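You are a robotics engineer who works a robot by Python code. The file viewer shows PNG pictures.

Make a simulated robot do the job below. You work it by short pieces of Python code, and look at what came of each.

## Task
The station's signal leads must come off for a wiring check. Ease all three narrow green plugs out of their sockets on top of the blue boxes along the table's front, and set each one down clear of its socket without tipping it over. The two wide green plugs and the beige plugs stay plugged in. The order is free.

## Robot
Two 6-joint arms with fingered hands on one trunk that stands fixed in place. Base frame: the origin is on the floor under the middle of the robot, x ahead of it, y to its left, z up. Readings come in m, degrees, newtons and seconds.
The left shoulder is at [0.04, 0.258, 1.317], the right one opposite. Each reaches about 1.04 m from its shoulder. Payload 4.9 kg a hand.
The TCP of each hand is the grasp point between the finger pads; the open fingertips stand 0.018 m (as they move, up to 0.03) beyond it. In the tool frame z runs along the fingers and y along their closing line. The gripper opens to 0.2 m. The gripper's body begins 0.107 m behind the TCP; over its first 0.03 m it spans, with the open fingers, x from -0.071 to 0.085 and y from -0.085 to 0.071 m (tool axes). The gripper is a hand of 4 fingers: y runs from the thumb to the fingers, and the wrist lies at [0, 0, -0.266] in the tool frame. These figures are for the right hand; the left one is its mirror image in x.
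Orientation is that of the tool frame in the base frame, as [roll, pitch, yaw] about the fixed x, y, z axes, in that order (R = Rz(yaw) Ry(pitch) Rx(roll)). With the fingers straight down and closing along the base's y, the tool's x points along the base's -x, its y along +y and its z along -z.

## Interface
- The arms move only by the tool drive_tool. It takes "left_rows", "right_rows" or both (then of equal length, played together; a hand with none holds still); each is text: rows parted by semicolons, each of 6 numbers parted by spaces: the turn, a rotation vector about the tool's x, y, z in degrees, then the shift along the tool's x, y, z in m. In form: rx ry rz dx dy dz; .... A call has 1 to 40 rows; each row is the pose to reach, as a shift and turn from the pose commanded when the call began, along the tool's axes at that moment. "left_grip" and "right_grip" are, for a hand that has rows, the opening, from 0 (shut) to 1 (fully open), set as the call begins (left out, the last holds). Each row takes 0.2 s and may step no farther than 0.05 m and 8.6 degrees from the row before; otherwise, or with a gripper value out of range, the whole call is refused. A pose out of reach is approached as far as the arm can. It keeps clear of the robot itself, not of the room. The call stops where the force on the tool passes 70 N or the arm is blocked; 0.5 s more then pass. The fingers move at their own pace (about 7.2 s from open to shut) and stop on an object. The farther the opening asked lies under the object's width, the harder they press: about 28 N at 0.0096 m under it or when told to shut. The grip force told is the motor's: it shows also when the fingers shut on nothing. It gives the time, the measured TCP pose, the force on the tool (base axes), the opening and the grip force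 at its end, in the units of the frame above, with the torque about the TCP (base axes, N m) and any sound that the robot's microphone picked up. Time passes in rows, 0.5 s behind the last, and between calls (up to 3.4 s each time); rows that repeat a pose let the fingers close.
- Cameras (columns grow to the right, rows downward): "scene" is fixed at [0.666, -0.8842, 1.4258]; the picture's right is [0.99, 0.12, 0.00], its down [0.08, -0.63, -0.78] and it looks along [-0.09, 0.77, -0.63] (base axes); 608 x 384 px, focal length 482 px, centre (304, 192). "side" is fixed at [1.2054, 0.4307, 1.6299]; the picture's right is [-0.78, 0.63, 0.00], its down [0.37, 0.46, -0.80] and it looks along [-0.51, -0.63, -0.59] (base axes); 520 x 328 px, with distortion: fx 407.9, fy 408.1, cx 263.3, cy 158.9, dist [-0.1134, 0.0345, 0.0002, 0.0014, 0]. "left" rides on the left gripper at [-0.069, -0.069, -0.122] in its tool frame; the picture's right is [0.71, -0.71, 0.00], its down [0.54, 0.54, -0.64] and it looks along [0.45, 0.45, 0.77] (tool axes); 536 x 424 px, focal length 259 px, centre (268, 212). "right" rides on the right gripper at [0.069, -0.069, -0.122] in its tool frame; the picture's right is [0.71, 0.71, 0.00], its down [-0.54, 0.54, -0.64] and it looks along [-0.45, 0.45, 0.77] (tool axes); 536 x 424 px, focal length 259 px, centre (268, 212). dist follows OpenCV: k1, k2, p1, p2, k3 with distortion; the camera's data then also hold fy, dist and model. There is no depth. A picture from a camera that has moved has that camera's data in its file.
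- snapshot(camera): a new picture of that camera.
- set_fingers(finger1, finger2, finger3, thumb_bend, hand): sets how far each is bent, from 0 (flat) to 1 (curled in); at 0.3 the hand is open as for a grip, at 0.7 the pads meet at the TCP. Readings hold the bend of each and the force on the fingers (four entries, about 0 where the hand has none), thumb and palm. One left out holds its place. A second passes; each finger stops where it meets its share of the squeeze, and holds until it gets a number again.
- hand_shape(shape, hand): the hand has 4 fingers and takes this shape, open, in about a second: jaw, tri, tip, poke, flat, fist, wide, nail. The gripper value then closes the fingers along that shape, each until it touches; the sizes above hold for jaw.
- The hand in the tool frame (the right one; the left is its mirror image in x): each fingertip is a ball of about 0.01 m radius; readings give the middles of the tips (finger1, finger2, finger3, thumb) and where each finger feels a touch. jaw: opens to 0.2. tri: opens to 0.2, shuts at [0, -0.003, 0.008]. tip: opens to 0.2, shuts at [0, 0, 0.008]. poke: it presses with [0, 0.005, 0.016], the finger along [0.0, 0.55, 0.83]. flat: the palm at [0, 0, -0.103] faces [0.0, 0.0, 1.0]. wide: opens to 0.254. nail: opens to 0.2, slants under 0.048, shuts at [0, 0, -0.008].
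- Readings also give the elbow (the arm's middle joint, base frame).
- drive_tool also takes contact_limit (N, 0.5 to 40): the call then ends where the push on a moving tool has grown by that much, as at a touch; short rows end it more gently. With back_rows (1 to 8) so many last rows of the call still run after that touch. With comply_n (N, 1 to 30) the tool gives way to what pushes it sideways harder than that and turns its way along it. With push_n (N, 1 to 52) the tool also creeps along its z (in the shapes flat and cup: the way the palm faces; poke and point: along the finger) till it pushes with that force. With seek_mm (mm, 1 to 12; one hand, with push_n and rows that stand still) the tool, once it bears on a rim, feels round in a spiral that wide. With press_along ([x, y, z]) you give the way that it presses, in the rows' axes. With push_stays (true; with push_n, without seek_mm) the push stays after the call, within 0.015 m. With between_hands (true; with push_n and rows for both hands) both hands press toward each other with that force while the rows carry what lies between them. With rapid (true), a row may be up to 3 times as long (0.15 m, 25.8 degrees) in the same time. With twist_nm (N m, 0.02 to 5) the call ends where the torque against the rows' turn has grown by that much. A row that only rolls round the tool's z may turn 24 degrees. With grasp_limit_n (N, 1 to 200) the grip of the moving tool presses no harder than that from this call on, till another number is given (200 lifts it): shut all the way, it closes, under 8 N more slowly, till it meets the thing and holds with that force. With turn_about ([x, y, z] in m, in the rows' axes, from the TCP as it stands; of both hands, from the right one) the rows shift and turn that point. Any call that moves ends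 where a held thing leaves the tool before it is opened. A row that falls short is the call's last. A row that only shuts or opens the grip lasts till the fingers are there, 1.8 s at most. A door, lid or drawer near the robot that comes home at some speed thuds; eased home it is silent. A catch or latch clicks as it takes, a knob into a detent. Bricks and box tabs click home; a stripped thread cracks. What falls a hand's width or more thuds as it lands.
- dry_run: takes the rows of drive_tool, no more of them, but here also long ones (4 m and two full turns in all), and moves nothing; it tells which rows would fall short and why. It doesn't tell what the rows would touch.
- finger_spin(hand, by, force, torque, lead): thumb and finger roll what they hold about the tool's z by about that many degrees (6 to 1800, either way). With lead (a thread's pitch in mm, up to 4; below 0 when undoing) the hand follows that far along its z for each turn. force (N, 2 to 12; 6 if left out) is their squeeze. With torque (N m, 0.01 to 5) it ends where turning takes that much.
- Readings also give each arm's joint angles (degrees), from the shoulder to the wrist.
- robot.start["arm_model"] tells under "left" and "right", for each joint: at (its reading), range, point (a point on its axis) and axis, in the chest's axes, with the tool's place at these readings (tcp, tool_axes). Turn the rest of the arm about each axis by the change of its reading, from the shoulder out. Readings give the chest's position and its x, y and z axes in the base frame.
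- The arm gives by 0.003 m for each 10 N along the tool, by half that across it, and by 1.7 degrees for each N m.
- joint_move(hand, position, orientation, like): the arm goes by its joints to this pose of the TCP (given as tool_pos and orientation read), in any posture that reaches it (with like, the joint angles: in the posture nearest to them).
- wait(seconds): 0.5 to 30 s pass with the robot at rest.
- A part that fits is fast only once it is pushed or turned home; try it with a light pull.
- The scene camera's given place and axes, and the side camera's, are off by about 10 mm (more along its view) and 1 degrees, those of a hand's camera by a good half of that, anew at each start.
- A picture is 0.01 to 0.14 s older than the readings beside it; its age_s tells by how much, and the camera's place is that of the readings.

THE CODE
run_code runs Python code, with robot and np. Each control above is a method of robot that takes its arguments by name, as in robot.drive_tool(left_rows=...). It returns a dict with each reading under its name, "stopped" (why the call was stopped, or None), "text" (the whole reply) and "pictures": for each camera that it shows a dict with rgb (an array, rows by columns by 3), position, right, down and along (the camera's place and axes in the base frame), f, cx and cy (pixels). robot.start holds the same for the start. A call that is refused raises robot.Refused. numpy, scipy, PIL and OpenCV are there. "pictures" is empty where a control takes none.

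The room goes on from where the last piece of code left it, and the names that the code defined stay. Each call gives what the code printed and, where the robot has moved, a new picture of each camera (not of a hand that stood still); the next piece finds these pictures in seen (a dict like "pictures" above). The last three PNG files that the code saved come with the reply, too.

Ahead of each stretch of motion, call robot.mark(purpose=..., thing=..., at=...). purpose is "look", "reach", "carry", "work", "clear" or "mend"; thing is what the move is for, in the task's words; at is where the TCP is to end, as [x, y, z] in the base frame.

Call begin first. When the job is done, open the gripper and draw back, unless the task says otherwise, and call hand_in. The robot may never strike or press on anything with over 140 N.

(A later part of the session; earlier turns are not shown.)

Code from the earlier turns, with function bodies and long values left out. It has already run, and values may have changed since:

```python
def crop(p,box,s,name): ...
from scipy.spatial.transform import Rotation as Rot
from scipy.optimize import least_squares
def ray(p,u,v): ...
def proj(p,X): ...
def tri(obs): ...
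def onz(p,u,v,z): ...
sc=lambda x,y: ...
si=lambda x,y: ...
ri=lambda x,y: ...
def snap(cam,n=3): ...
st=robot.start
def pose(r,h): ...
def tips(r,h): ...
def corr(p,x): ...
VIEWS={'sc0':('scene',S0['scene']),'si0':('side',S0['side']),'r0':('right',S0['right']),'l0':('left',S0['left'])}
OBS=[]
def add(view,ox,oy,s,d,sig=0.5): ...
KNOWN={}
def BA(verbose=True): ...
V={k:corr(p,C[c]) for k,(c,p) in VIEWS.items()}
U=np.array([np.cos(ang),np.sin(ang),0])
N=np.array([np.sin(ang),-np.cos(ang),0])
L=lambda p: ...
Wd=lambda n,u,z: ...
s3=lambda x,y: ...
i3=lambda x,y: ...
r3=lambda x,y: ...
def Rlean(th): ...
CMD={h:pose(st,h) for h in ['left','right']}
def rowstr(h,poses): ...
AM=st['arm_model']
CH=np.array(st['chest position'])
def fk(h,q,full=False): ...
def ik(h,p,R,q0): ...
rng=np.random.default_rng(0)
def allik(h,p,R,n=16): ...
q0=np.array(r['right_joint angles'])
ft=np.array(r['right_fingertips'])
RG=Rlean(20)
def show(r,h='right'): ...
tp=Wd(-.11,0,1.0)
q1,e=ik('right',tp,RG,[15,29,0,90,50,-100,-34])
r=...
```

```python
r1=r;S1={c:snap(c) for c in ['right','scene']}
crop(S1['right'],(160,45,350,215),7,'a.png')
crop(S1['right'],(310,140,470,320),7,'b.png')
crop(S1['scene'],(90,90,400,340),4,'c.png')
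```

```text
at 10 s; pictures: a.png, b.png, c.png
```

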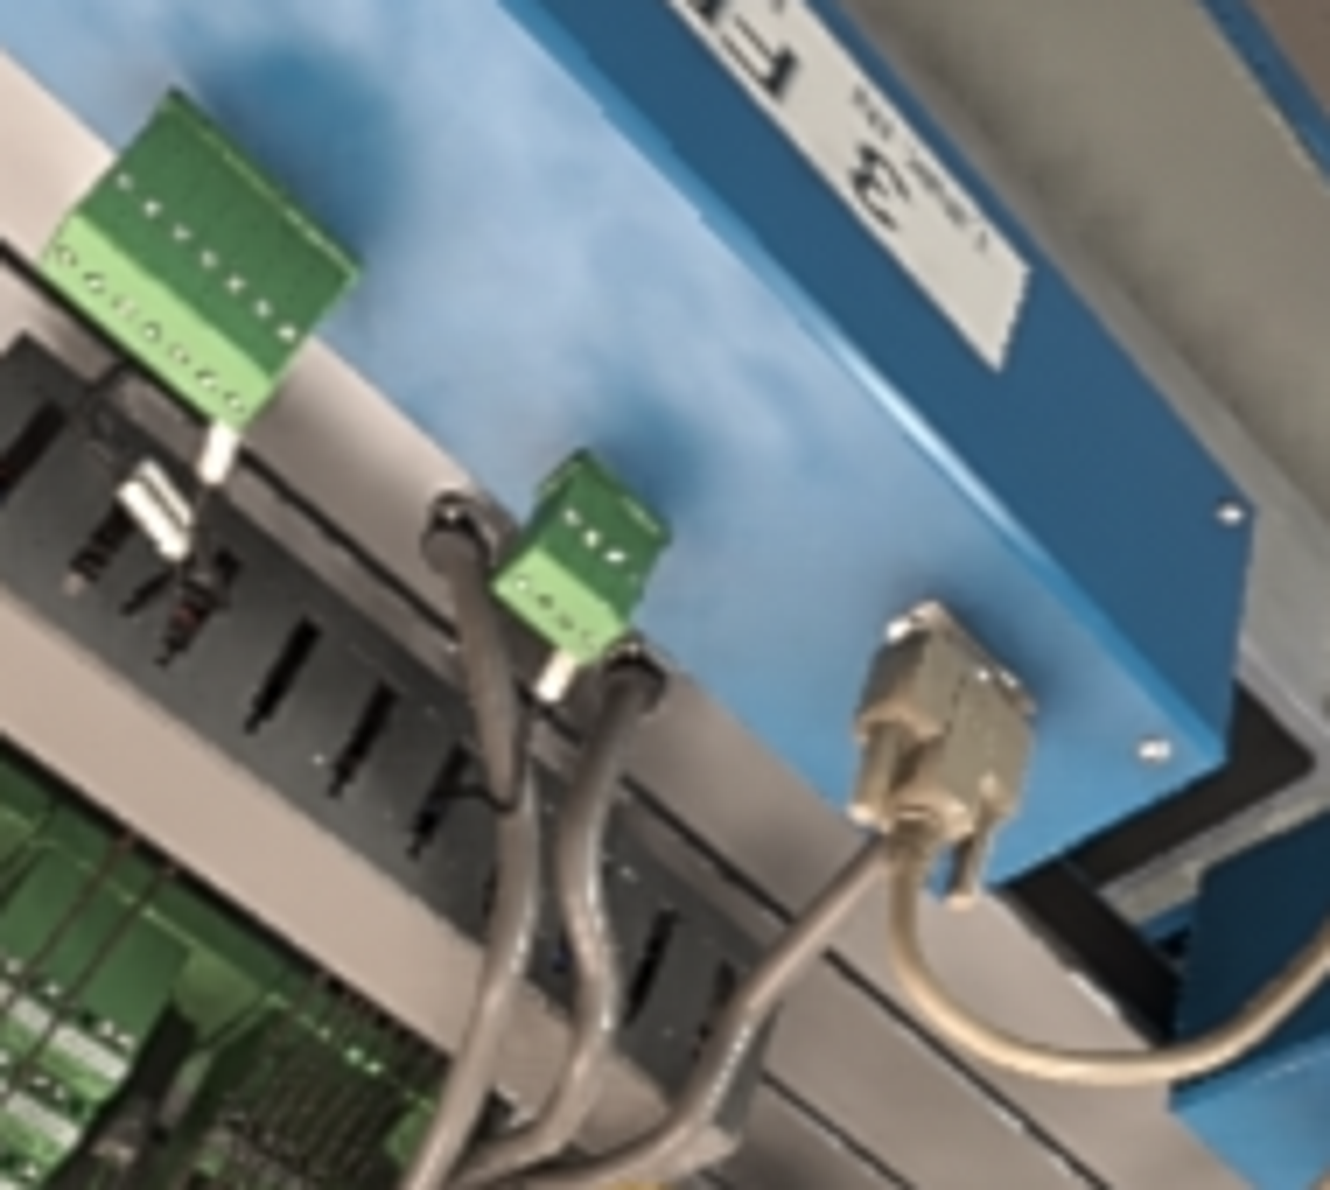

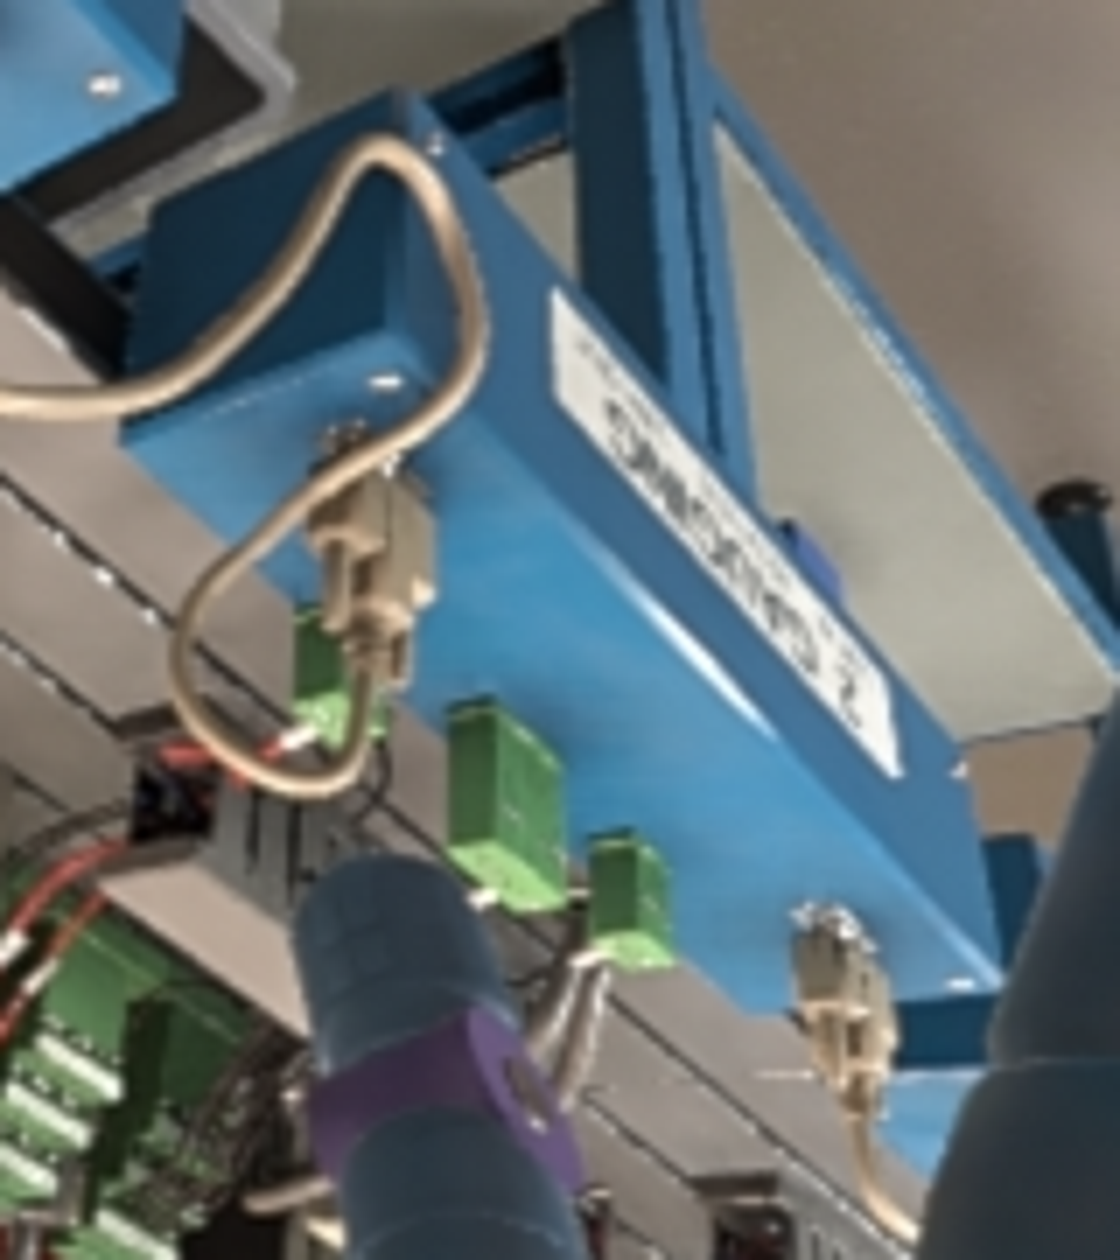

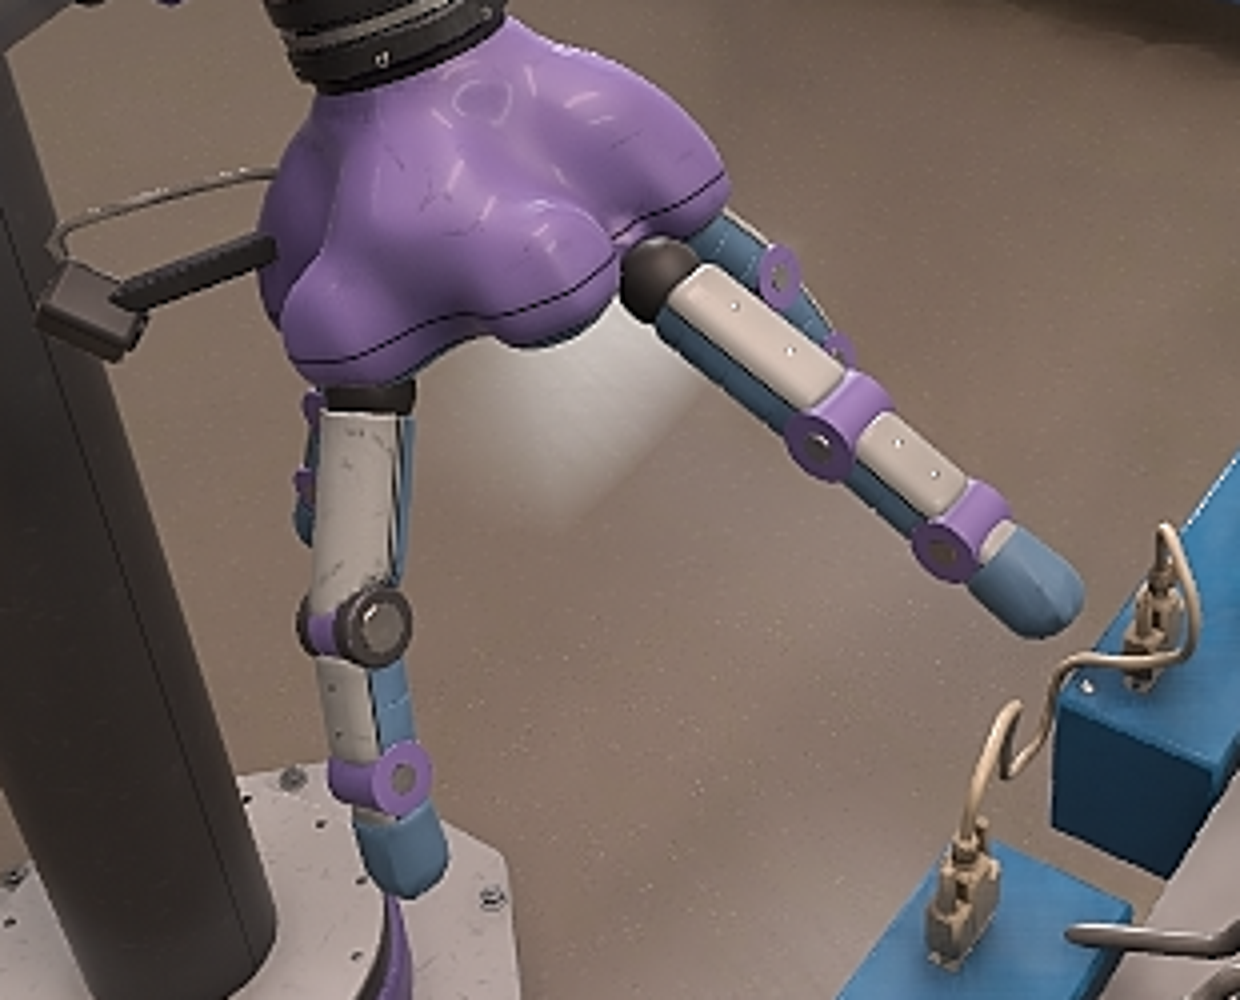

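```python
VIEWS['r1']=('right',S1['right'])
add('r1',160,45,7,{'A':(562,600),'W1':(154,321),'s1f':(1154,749)})
add('r1',310,140,7,{'s2n':(386,381),'c2nb':(120,440),'W2':(507,876),'C':(634,949),'s2f':(960,985)})
T=tips(r1,'right');KNOWN['r1t2']=T[2];KNOWN['r1t3']=T[3]
add('sc0',90,90,4,{'r1t2':(1043,598),'r1t3':(404,858)},1.2)
C,X=BA(False);V={k:corr(p,C[c]) for k,(c,p) in VIEWS.items()};print(C)
for n in X:print(n,L(X[n]))
a7=lambda x,y:(V['r1'],160+x/7,45+y/7);b7=lambda x,y:(V['r1'],310+x/7,140+y/7);s5=lambda x,y:(V['sc0'],290+x/5,150+y/5)
i12=lambda x,y:(V['si0'],195+x/12,120+y/12);i9=lambda x,y:(V['si0'],205+x/9,200+y/9)
for k,o in {'beige1 neck':[a7(910,860),s5(207,755),i12(470,548)],'beige1 near screw':[a7(870,812),s5(183,790)],'beige2 neck':[b7(365,655),s5(450,420),i12(598,935)],'beige2 far screw':[b7(398,685),i12(615,965)],'beige3 neck':[b7(857,1100),i9(548,625),s5(715,60)],
 'ferrule end':[a7(545,700),s5(272,1046),i12(248,522)],'lead bend':[a7(508,805),s5(385,1055)]}.items():
    x,e=tri(o);print(k,L(x),e)
def onn(p,u,v,n):
    o,d=ray(p,u,v);return L(o+d*(n-L(o)[0])/(d@N))
print(onn(*a7(440,805),.076))
```

```text
{'scene': array([-0.0113,  0.0014,  0.0316,  0.0169,  0.0014,  0.0067]), 'side': array([ 0.0016, -0.0018,  0.0087,  0.0032, -0.0036,  0.0111]), 'right': array([ 0.0017, -0.0034,  0.0008, -0.007 , -0.0098,  0.0028]), 'left': array([ 0.0021, -0.0005, -0.0101,  0.0032,  0.0002, -0.0007])}
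A [ 0.0002 -0.0016  0.8404]
B [0.01   0.279  0.8392]
C [0.0007 0.4125 0.8422]
W1 [ 0.004  -0.0783  0.8501]
W2 [0.0004 0.3429 0.853 ]
c1fb [0.0171 0.1128 0.8079]
c1nb [ 0.0164 -0.2417  0.8073]
c2fb [0.0174 0.5278 0.8111]
c2nb [0.0179 0.192  0.8075]
c3nb [0.0185 0.5891 0.8057]
s1f [-0.0455  0.1021  0.8092]
s1n [-0.0461 -0.2317  0.8084]
s2f [-0.0458  0.5182  0.8114]
s2n [-0.0464  0.2022  0.8108]
s3n [-0.0463  0.598   0.8096]
tx [0.0683 0.6152 0.7928]
beige1 neck [-0.0289  0.067   0.8607] [array([ 1.6, -0.5]), array([0.9, 0.7]), array([-0.1, -0.5])]
beige1 near screw [-0.0299  0.0528  0.862 ] [array([-0.2, -0.4]), array([ 0.2, -0.3])]
beige2 neck [-0.0293  0.2269  0.863 ] [array([0.4, 0. ]), array([0. , 0.2]), array([-0.1, -0.1])]
beige2 far screw [-0.0304  0.2387  0.8637] [array([ 0.6, -0.1]), array([-0.3, -0.1])]
beige3 neck [-0.028   0.4792  0.8587] [array([-0.2, -1. ]), array([ 0.7, -0.5]), array([ 1.2, -0.4])]
ferrule end [0.0228 0.0103 0.8367] [array([ 0.5, -0.9]), array([ 0.6, -0.4]), array([-0.2, -0.2])]
lead bend [0.0497 0.0212 0.8401] [array([-0.2, -0.4]), array([ 0.2, -0.4])]
[0.076  0.017  0.8284]
at 10 s; pictures: none, as the robot has not moved
```

```python
from scipy.interpolate import CubicSpline
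def path(h,wps,n,R1=None,ease=True):
    p0,R0=CMD[h];R1=R0 if R1 is None else R1
    Pn=np.array([p0]+list(wps));d=np.r_[0,np.cumsum(np.linalg.norm(np.diff(Pn,axis=0),axis=1)+1e-9)]
    cs=CubicSpline(d/d[-1],Pn,bc_type='natural')
    s=np.arange(1,n+1)/n
    if ease:s=s*s*(3-2*s)
    rv=Rot.from_matrix(R0.T@R1).as_rotvec()
    return [(cs(t),R0@Rot.from_rotvec(rv*t).as_matrix()) for t in s]
def drive(right=None,left=None,**kw):
    if right:kw['right_rows']=rowstr('right',right)
    if left:kw['left_rows']=rowstr('left',left)
    r=robot.drive_tool(**kw)
    for h,ps in(('right',right),('left',left)):
        if ps:CMD[h]=ps[-1] if not r['stopped'] else (pose(r,h)[0],ps[-1][1])
    show(r);return r
tp=Wd(-.018,-.001,.884)
robot.mark(purpose='reach',thing='first narrow green plug',at=tp.tolist())
ps=path('right',[Wd(-.045,-.001,.945),tp],30)
print([L(p).round(3).tolist() for p,_ in ps[14::3]])
r=drive(ps,right_grip=0.18)
```

```text
[[-0.05, -0.001, 0.952], [-0.038, -0.001, 0.934], [-0.029, -0.001, 0.915], [-0.023, -0.001, 0.899], [-0.019, -0.001, 0.888], [-0.018, -0.001, 0.884]]
t 19.6 stop None L [-0.0183 -0.0019  0.8846] rot [-0.   0.1 -0.1] F(n,u,z) [0.1 0.4 0.3] w 0.036 gf 0.0 [0.0, 0.0, 0.0, 0.0, 0.0, 0.0]
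   tips [[-0.0159, 0.0266, 0.8769], [-0.0155, -0.0307, 0.8769]] q [15.0, 32.0, 0.0, 96.6, 61.0, -113.5, -25.8] []
at 20 s; pictures: scene, right, side
```

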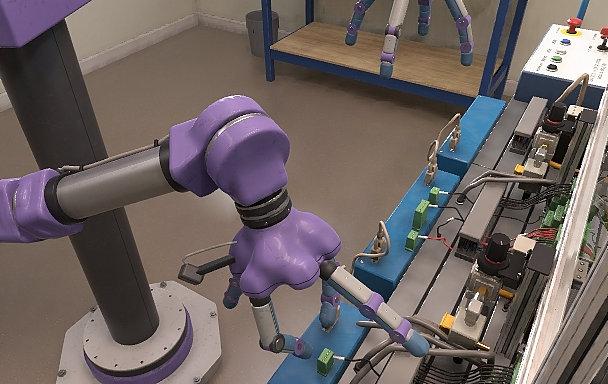

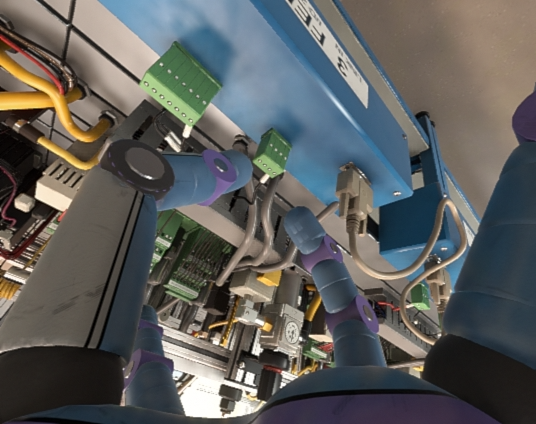

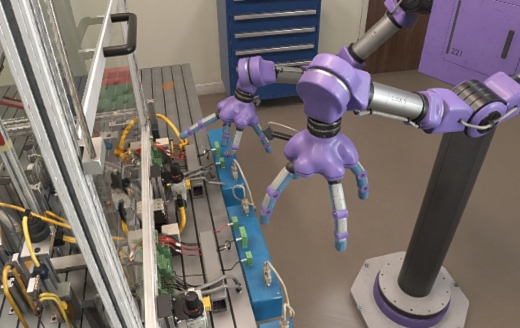

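```python
r2=r;S2={c:snap(c) for c in ['right','scene','side']}
crop(S2['right'],(90,30,430,370),4,'a.png')
crop(S2['scene'],(215,255,365,384),8,'b.png')
crop(S2['side'],(175,90,285,200),10,'c.png')
print(r['text'])
```

```text
clock: 19.6
left_tool_pos: [0.7381, 0.0181, 1.0668]
left_orientation: [180.0, -0.1, 159.7]
left_ft_force: [0.3, 0.3, 0.3]
left_ft_torque: [-0.02, 0.04, 0.0]
left_grip_width: 0.1998
left_gripper_force: 0.1
left_shape: jaw
left_bend: [0.3, 0.3, 0.3, 0.3]
left_finger forces: [0.0, 0.1, 0.1, 0.0, 0.0, 0.0]
left_fingertips: [[-0.1098, 0.0001, 0.0079], [-0.0004, 0.1102, 0.0076], [0.1114, 0.0002, 0.0079], [-0.0004, -0.1099, 0.0085]]
left_joint angles: [66.6, -20.8, 0.0, 45.1, 51.5, -148.2, 145.7]
left_elbow: [0.3697, 0.1261, 1.208]
right_tool_pos: [0.6187, -0.4877, 0.8846]
right_orientation: [-180.0, 19.9, 154.9]
right_ft_force: [0.2, 0.3, 0.3]
right_ft_torque: [0.0, 0.03, -0.01]
right_grip_width: 0.036
right_gripper_force: 0.0
right_shape: tip
right_bend: [0.0, 0.63, 0.0, 0.63]
right_finger forces: [0.0, 0.0, 0.0, 0.0, 0.0, 0.0]
right_fingertips: [[0.1457, -0.0005, -0.0149], [0.0003, 0.0285, 0.0081], [-0.1456, 0.0002, -0.0131], [0.0001, -0.0288, 0.0082]]
right_joint angles: [15.0, 32.0, 0.0, 96.6, 61.0, -113.5, -25.8]
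right_elbow: [0.1515, -0.4563, 1.0186]
right joints allow a turn about the tool's z of: [190.0, -140.0]
chest position: [-0.0005, 0.0007, 1.3171]
chest axes: [[1.0, 0.0, 0.0], [0.0, 1.0, 0.0], [0.0, 0.0, 1.0]]
at 20 s; pictures: a.png, b.png, c.png
```

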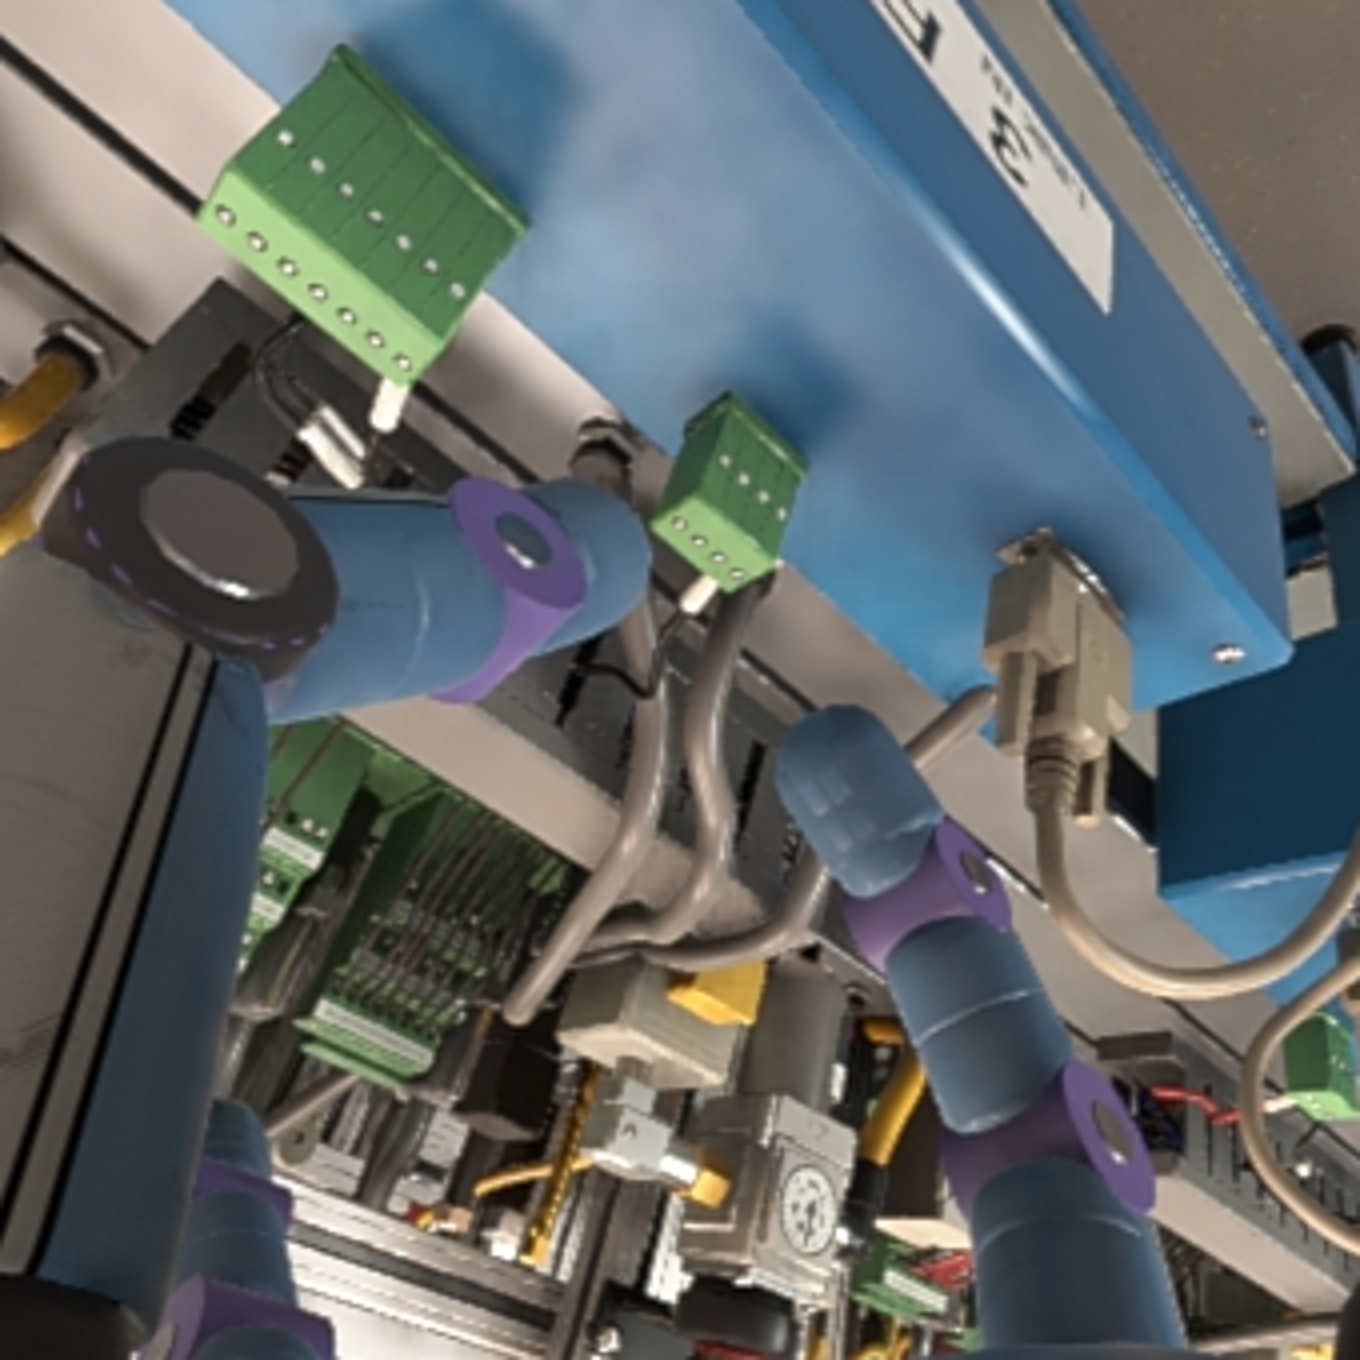

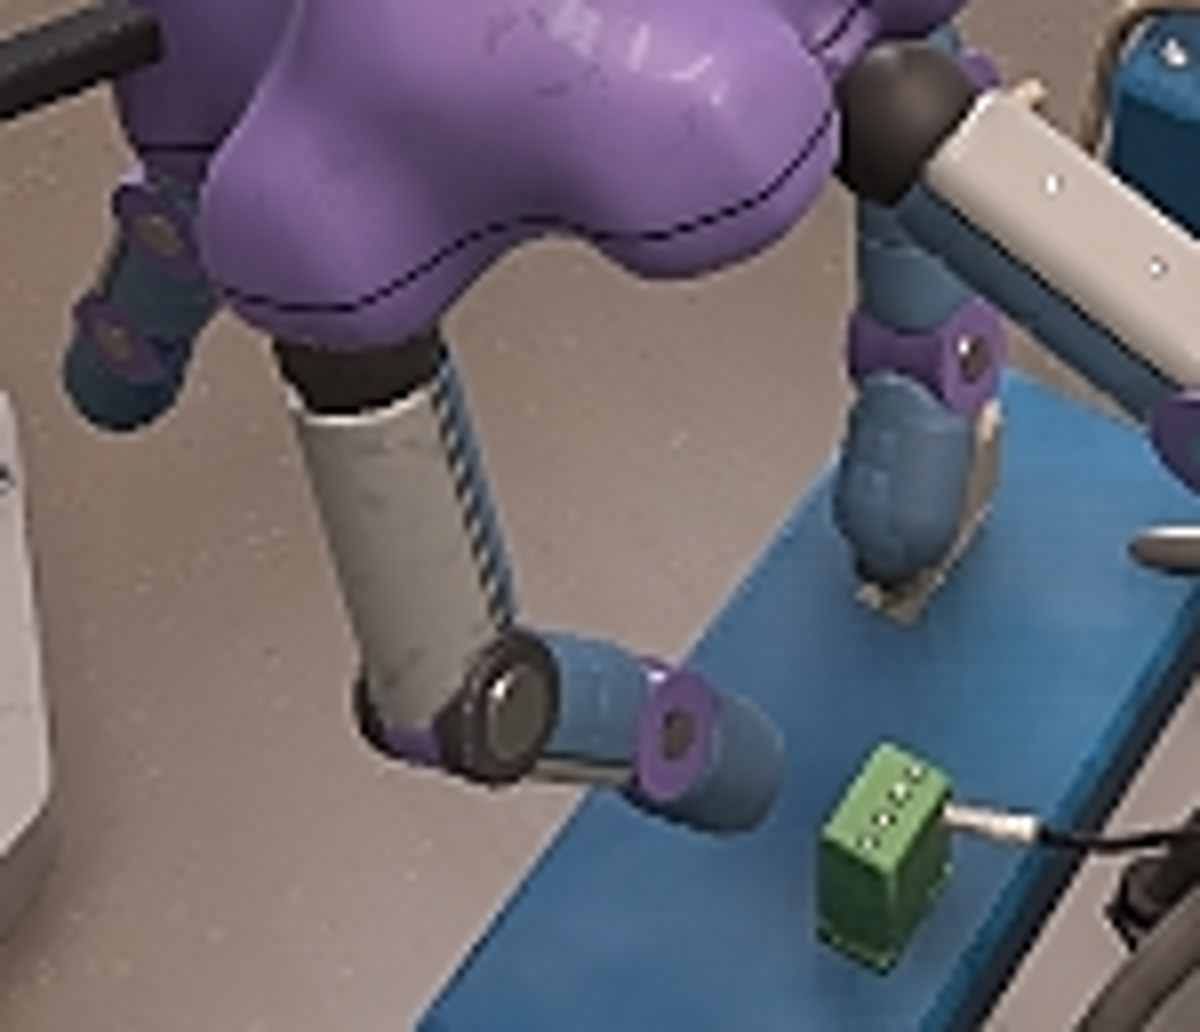

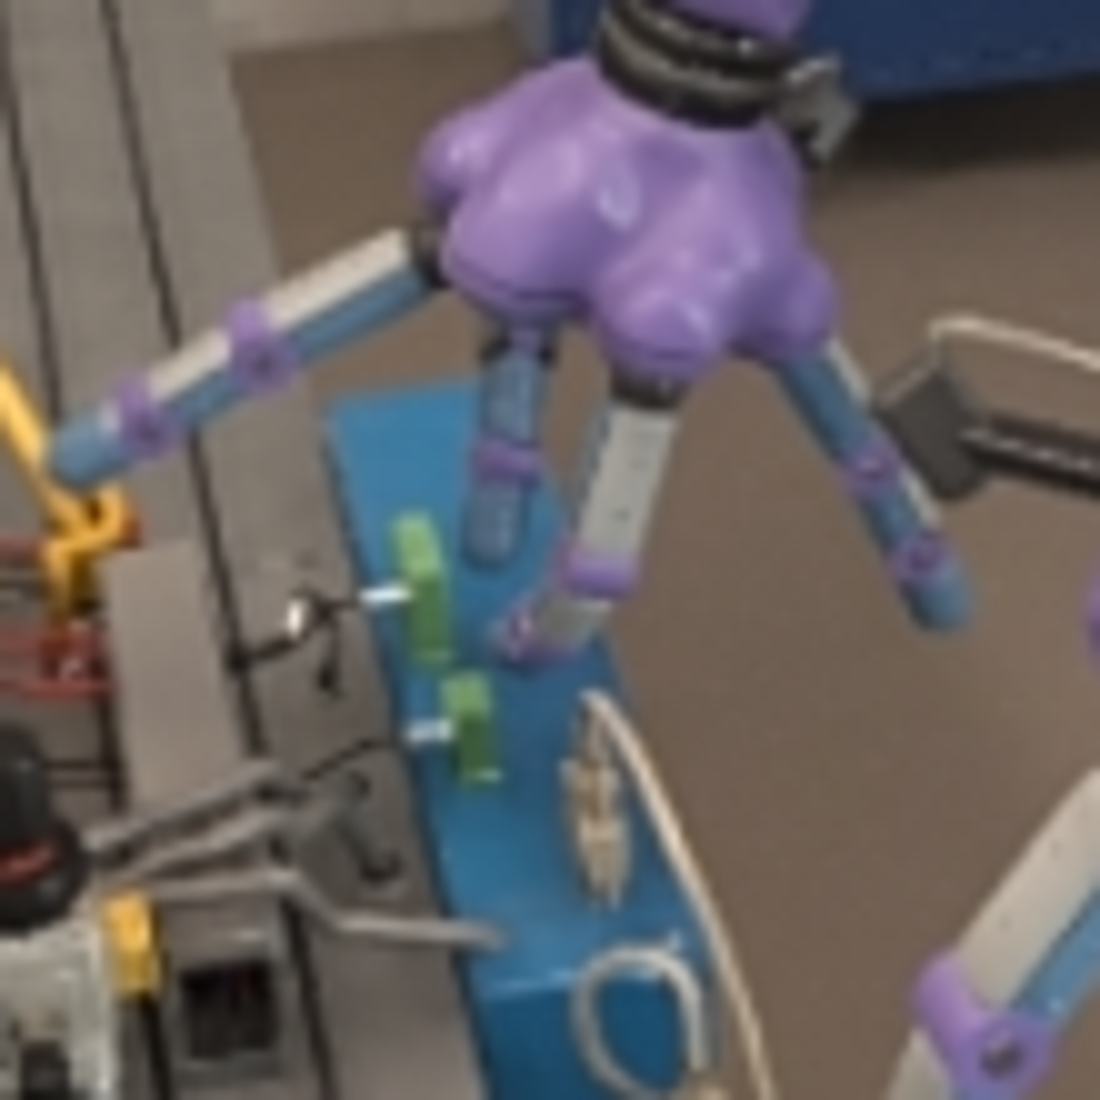

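```python
VIEWS['r2']=('right',S2['right'])
add('r2',90,30,4,{'A':(715,545),'W1':(321,277),'s1f':(1227,654),'c2nb':(1160,893),'scr1':(1259,427)},.35)
add('r1',160,45,7,{'scr1':(1229,514)})
T=tips(r2,'right')
for i in range(4):KNOWN['r2t%d'%i]=T[i]
add('sc0',215,255,8,{'r2t1':(898,512),'r2t3':(718,765),'r2t0':(122,373)},1.)
add('si0',175,90,10,{'r2t2':(82,459),'r2t3':(492,538),'r2t0':(941,600)},.7)
C,X=BA(False);V={k:corr(p,C[c]) for k,(c,p) in VIEWS.items()};print(C)
for n in X:print(n,L(X[n]))
def ontool(p,r,u,v,x):
    o,d=ray(p,u,v);t,R=pose(r,'right');o=R.T@(o-t);d=R.T@d;return o+d*(x-o[0])/d[0]
for nm,q,x in [('th mid',(220,532),.013),('th dist',(523,541),.012),('f2 dist',(971,870),.012),('f2 mid',(1108,1133),.013),('f2 tip',(838,768),0),('th tip',(582,547),0)]:
    print(nm,ontool(V['r2'],r2,90+q[0]/4,30+q[1]/4,x))
for q in [(650,526),(676,497),(780,562),(752,598)]:print(L(onz(V['r2'],90+q[0]/4,30+q[1]/4,X['A'][2])))
for q in [(197,215),(228,166),(446,343),(410,388)]:print(L(onz(V['r2'],90+q[0]/4,30+q[1]/4,X['W1'][2])))
crop(S2['right'],(240,115,305,190),16,'a.png')
```

```text
{'scene': array([-0.0103,  0.0031,  0.0322,  0.02  , -0.001 ,  0.0093]), 'side': array([-0.0021, -0.0009,  0.009 ,  0.0037,  0.0004,  0.005 ]), 'right': array([-0.0014, -0.0021,  0.0016, -0.0009,  0.0002,  0.0092]), 'left': array([ 0.0023,  0.0002, -0.0084,  0.0021,  0.0002, -0.0003])}
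A [-0.0015 -0.0008  0.8395]
B [0.0084 0.2797 0.8385]
C [-0.0008  0.4131  0.842 ]
W1 [ 0.0027 -0.0774  0.8474]
W2 [-0.001   0.3434  0.8526]
c1fb [0.0152 0.1137 0.8066]
c1nb [ 0.0142 -0.2408  0.8054]
c2fb [0.0156 0.5287 0.8107]
c2nb [0.0159 0.1929 0.8074]
c3nb [0.0167 0.59   0.8051]
s1f [-0.0475  0.1025  0.8094]
s1n [-0.0481 -0.2309  0.807 ]
s2f [-0.0476  0.519   0.812 ]
s2n [-0.0481  0.2025  0.8108]
s3n [-0.0481  0.5988  0.8095]
scr1 [-0.0601  0.0982  0.7463]
tx [0.0665 0.6162 0.7921]
th mid [ 0.013  -0.0674 -0.0488]
th dist [ 0.012  -0.0421 -0.0183]
f2 dist [ 0.012   0.0431 -0.0137]
f2 mid [ 0.013   0.0601 -0.0502]
f2 tip [0.     0.0293 0.0082]
th tip [ 0.     -0.0271  0.0131]
[ 0.0055 -0.0111  0.8395]
[-0.004  -0.0129  0.8395]
[-0.0088  0.0094  0.8395]
[0.0026 0.0133 0.8395]
[ 0.0089 -0.095   0.8474]
[-0.0026 -0.0944  0.8474]
[-0.0038 -0.0586  0.8474]
[ 0.009  -0.0581  0.8474]
at 20 s; pictures: a.png
```

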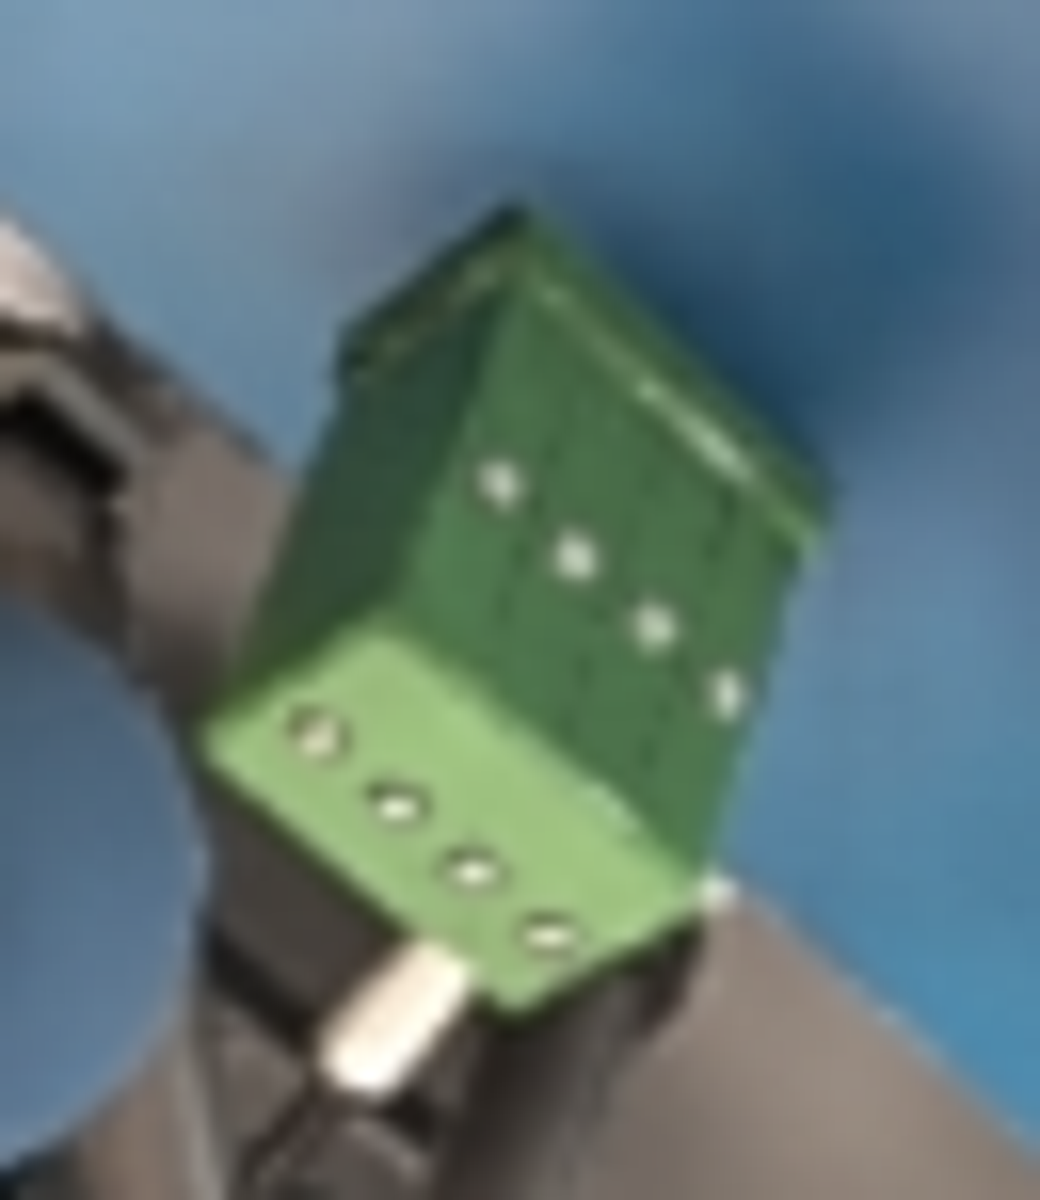

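```python
g=lambda x,y:(V['r2'],240+x/16,115+y/16)
for z in [.838,.8395,.841]:
    cs=np.array([L(onz(*g(*q),z)) for q in [(190,742),(372,612),(706,888),(512,1022)]]);print(z,cs.tolist(),cs.mean(0))
    nf=(cs[1,0]+cs[2,0])/2
    print(onn(*g(520,280),nf),onn(*g(522,245),nf-.001),onn(*g(522,195),nf-.001),onn(*g(838,495),nf-.001))
for z in [.87,.88,.89]:print(proj(V['sc0'],Wd(.128,0,z))*3,(proj(V['r2'],Wd(.128,0,z))-[90,30])*4)
r4=lambda x,y:(V['r2'],90+x/4,30+y/4)
for k,o in {'tube bend':[r4(517,1015),s3(1478,1066),r3(630,818)]}.items():
    x,e=tri(o);print(k,L(x),e)
```

```text
0.838 [[0.007175345626570057, -0.010823731700661214, 0.838], [-0.006100279652880842, -0.011014738201915956, 0.838], [-0.007031412307583274, 0.009846023096187425, 0.838], [0.007599963920241963, 0.01100147538941243, 0.838]] [ 0.0004 -0.0002  0.838 ]
[-0.0066 -0.0099  0.8133] [-0.0076 -0.011   0.8126] [-0.0076 -0.0119  0.8097] [-0.0076  0.0107  0.8092]
0.8395 [[0.005742563876040963, -0.011484891336831555, 0.8395], [-0.007387213057575058, -0.011673799407190209, 0.8395], [-0.008308116125754602, 0.008957781911504354, 0.8395], [0.006162517238725473, 0.010100540203346336, 0.8395]] [-0.0009 -0.001   0.8395]
[-0.0078 -0.0106  0.8151] [-0.0088 -0.0116  0.8144] [-0.0088 -0.0125  0.8115] [-0.0088  0.0098  0.8111]
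0.841 [[0.0043097821255119705, -0.012146050973001846, 0.841], [-0.00867414646226917, -0.012332860612464415, 0.841], [-0.009584819943925954, 0.008069540726821332, 0.841], [0.004725070557209083, 0.00919960501728029, 0.841]] [-0.0023 -0.0018  0.841 ]
[-0.0091 -0.0113  0.8169] [-0.0101 -0.0123  0.8162] [-0.0101 -0.0132  0.8134] [-0.0101  0.0089  0.8129]
[1267.7186 1174.3852] [350.3076 840.66  ]
[1271.4397 1160.5934] [333.082  874.9356]
[1275.2439 1146.4938] [315.0895 910.7373]
tube bend [0.1849 0.0916 0.871 ] [array([-0.2, -0.2]), array([ 0.2, -0.7]), array([-0.1, -0.3])]
at 20 s; pictures: none, as the robot has not moved
```

```python
RG=Rlean(12)
tcp=lambda n,u,z,R=None:Wd(n,u,z)-0.008*(RG if R is None else R)[:,2]
tp=tcp(0.0,-.0003,.830)
robot.mark(purpose='reach',thing='first narrow green plug',at=tp.tolist())
ps=path('right',[tcp(-.004,-.0003,.857),tp],12,RG)
r=drive(ps,right_grip=0.155,contact_limit=4)
S3={c:snap(c) for c in ['right','scene']};r3_=r
crop(S3['right'],(150,90,420,330),5,'a.png')
crop(S3['scene'],(260,290,450,384),7,'b.png')
```

```text
t 22.5 stop None L [-0.0009 -0.002   0.8371] rot [-0.1 -0.3 -0.4] F(n,u,z) [ 1.1 -0.6 -0.2] w 0.031 gf 0.0 [0.0, 0.0, 0.0, 0.0, 0.0, 0.0]
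   tips [[0.0007, 0.0234, 0.8288], [0.0005, -0.0264, 0.8294]] q [21.8, 27.5, 0.0, 82.6, 59.9, -114.9, -31.3] []
at 22 s; pictures: scene, right, side, a.png, b.png
```

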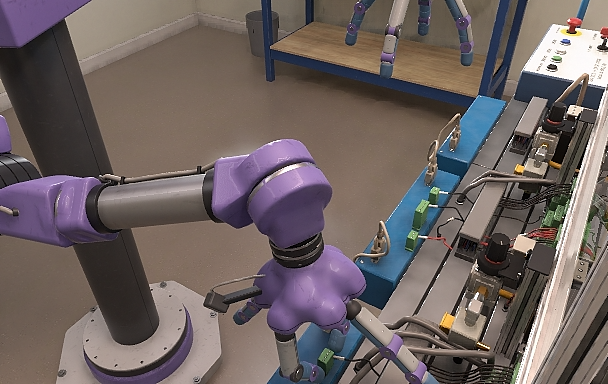

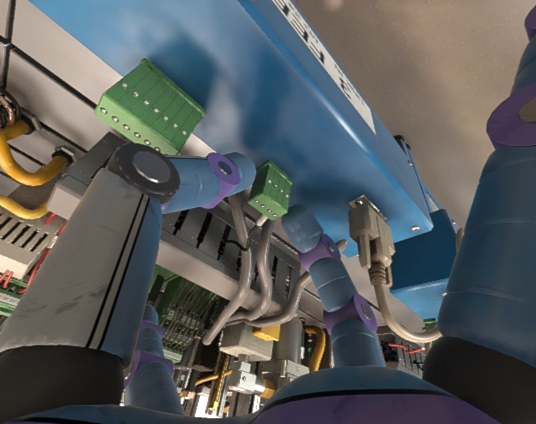

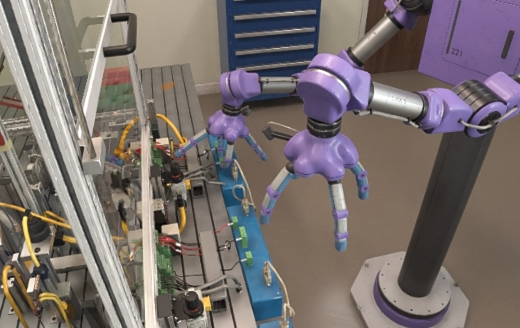

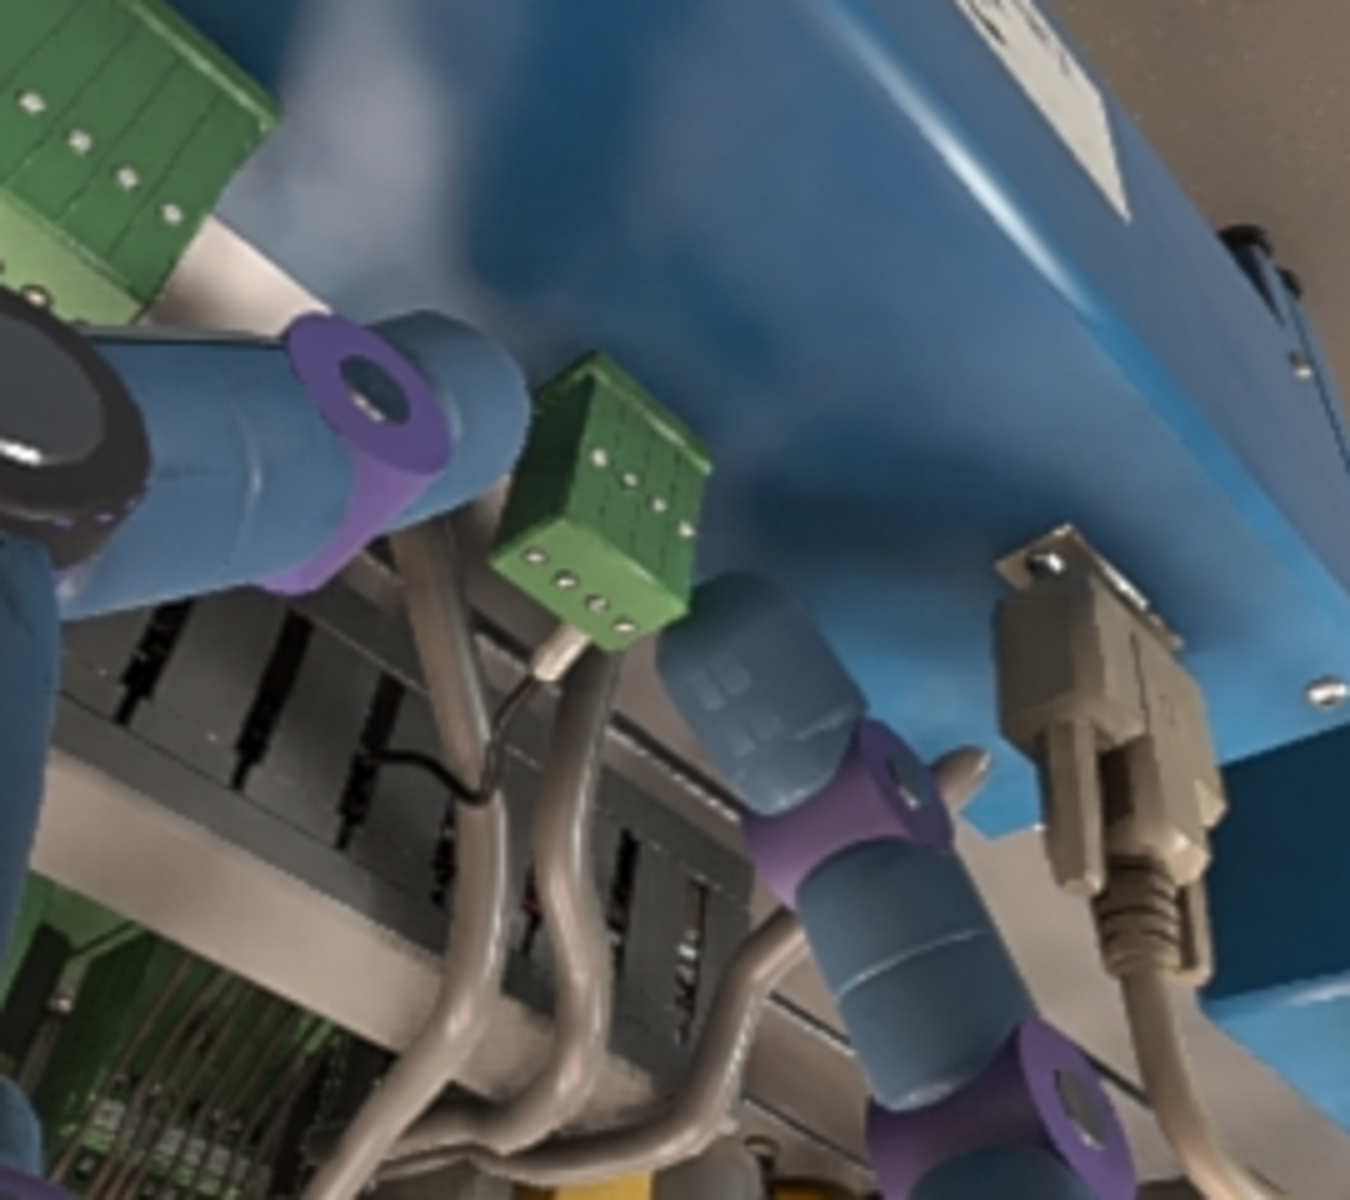

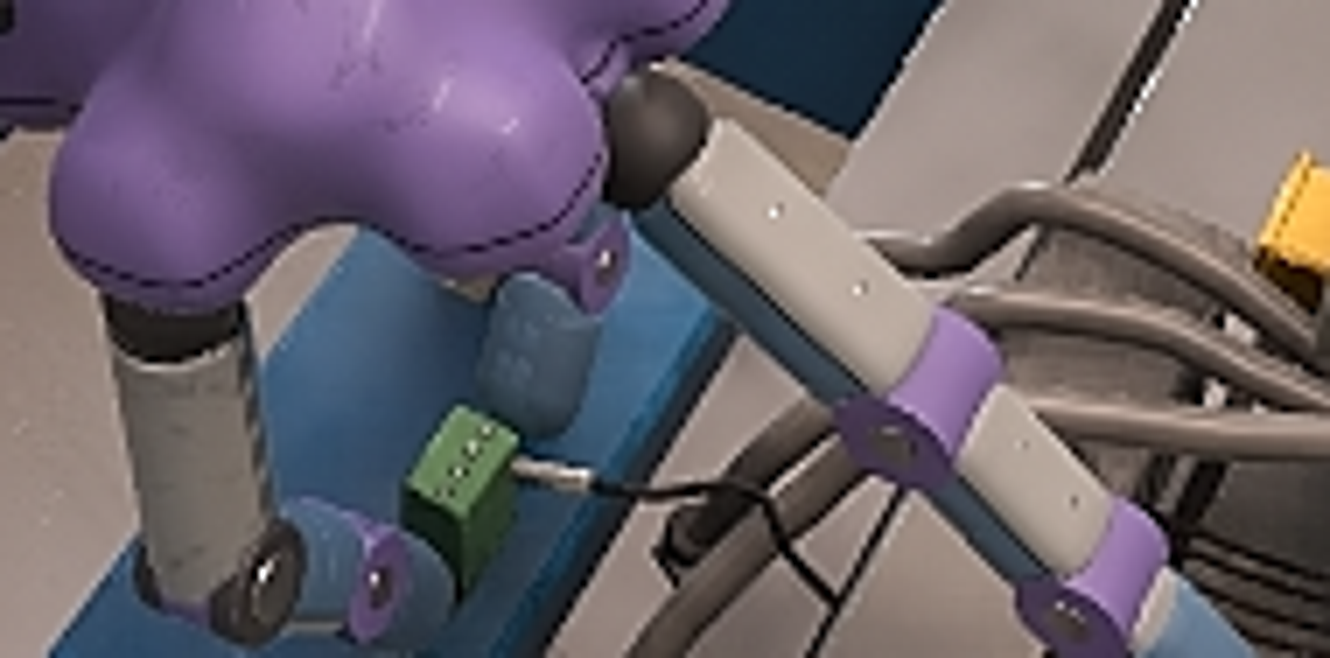

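```python
VIEWS['r3']=('right',S3['right'])
OBS[:]=[o for o in OBS if o[:2]!=('A','r2')]
add('r3',150,90,5,{'As0':(534,556),'As3':(625,627),'Af0':(598,457),'Af3':(688,529),'s1f':(1324,692),'scr1':(1300,364)},.25)
add('r2',240,115,16,{'As0':(318,738),'As3':(548,936),'Af0':(499,485),'Af3':(728,693)},.25)
add('sc0',300,330,14,{'As0':(329,426),'As3':(412,299)},.3)
C,X=BA(False);V={k:corr(p,C[c]) for k,(c,p) in VIEWS.items()};print(C)
for n in X:print(n,L(X[n]))
z=X['As0'][2]
cs=np.array([L(onz(V['r3'],150+q[0]/5,90+q[1]/5,z)) for q in [(490,563),(565,517),(689,606),(610,654)]]);print(cs,cs.mean(0))
print((proj(V['r3'],tips(r,'right'))-[150,90])*5)
```

```text
{'scene': array([-0.0088,  0.004 ,  0.0318,  0.0215, -0.0036,  0.0107]), 'side': array([-0.0031,  0.0009,  0.0097,  0.0055,  0.0017,  0.0021]), 'right': array([-0.0005, -0.001 , -0.0016,  0.0035, -0.0005,  0.0108]), 'left': array([ 0.0029,  0.0007, -0.0076,  0.0016,  0.0007,  0.0001])}
A [-0.0021 -0.0017  0.8389]
Af0 [-0.0085 -0.0077  0.8265]
Af3 [-0.0104  0.0068  0.8286]
As0 [-0.001  -0.0083  0.8396]
As3 [-0.001   0.007   0.8398]
B [0.0075 0.2797 0.8382]
C [-0.002   0.4133  0.8418]
W1 [ 0.0018 -0.0784  0.8472]
W2 [-0.0021  0.3437  0.8524]
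c1fb [0.0144 0.1136 0.8062]
c1nb [ 0.0134 -0.2434  0.804 ]
c2fb [0.0142 0.5287 0.8104]
c2nb [0.0144 0.1934 0.8076]
c3nb [0.0154 0.59   0.8048]
s1f [-0.0499  0.1023  0.8102]
s1n [-0.0494 -0.2334  0.8057]
s2f [-0.049   0.519   0.8121]
s2n [-0.0493  0.2034  0.8097]
s3n [-0.0494  0.5988  0.8094]
scr1 [-0.0615  0.1004  0.7426]
tx [0.0652 0.6163 0.7916]
[[ 0.0042 -0.0109  0.8396]
 [-0.0087 -0.0106  0.8396]
 [-0.01    0.0091  0.8396]
 [ 0.0043  0.0098  0.8396]] [-0.0025 -0.0007  0.8396]
[[2125.9555 -582.535 ]
 [ 709.93    635.7308]
 [ -38.6382 1118.1962]
 [ 430.222   414.5539]]
at 22 s; pictures: none, as the robot has not moved
```

```python
tp=CMD['right'][0]-.0018*N+.0007*U
robot.mark(purpose='reach',thing='first narrow green plug',at=tp.tolist())
r=drive([(tp,RG)]*5,right_grip=0.0)
print(r['text'][r['text'].find('right_tool_pos'):])
def look():
    S={c:snap(c,2) for c in ['right','scene']}
    crop(S['right'],(180,100,380,290),6,'a.png')
    c=proj(corr(S['scene'],C['scene']),CMD['right'][0]).astype(int)
    crop(S['scene'],(c[0]-55,c[1]-45,c[0]+65,min(c[1]+45,384)),9,'b.png')
    return S
SgA=look();rgA=r
```

```text
t 23.9 stop None L [-0.0033 -0.0005  0.8371] rot [ 0.  -0.3 -0.4] F(n,u,z) [ 0.8 -1.4  0. ] w 0.0175 gf 27.8 [0.0, 23.4, 0.0, 0.1, 25.7, 0.0]
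   tips [[-0.0023, 0.015, 0.8301], [-0.0009, -0.0184, 0.8292]] q [21.5, 27.4, 0.0, 82.9, 59.8, -115.0, -31.1] ['left_mean force: [0.05, 0.02, 0.22]', 'right_mean force: [-0.16, -1.34, 0.31]', 'right_touch: [-, [-0.0002, 0.0097, 0.0066], -, [0.0002, -0.011, 0.0081]]']
right_tool_pos: [0.6328, -0.4928, 0.8371]
right_orientation: [-179.9, 12.3, 155.2]
right_ft_force: [0.1, -1.6, 0.0]
right_mean force: [-0.16, -1.34, 0.31]
right_ft_torque: [-0.01, 0.02, 0.01]
right_grip_width: 0.0175
right_gripper_force: 27.8
right_shape: tip
right_bend: [0.14, 0.68, 0.13, 0.66]
right_finger forces: [0.0, 23.4, 0.0, 0.1, 25.7, 0.0]
right_fingertips: [[0.1331, -0.0004, -0.0018], [0.0004, 0.0155, 0.007], [-0.1362, -0.0002, -0.005], [-0.0006, -0.0179, 0.0082]]
right_touch: [-, [-0.0002, 0.0097, 0.0066], -, [0.0002, -0.011, 0.0081]]
right_joint angles: [21.5, 27.4, 0.0, 82.9, 59.8, -115.0, -31.1]
right_elbow: [0.1911, -0.4299, 1.023]
right joints allow a turn about the tool's z of: [200.0, -140.0]
chest position: [-0.0004, 0.0006, 1.3171]
chest axes: [[1.0, -0.0001, -0.0001], [0.0001, 1.0, 0.0001], [0.0001, -0.0001, 1.0]]
at 24 s; pictures: scene, right, side, a.png, b.png
```

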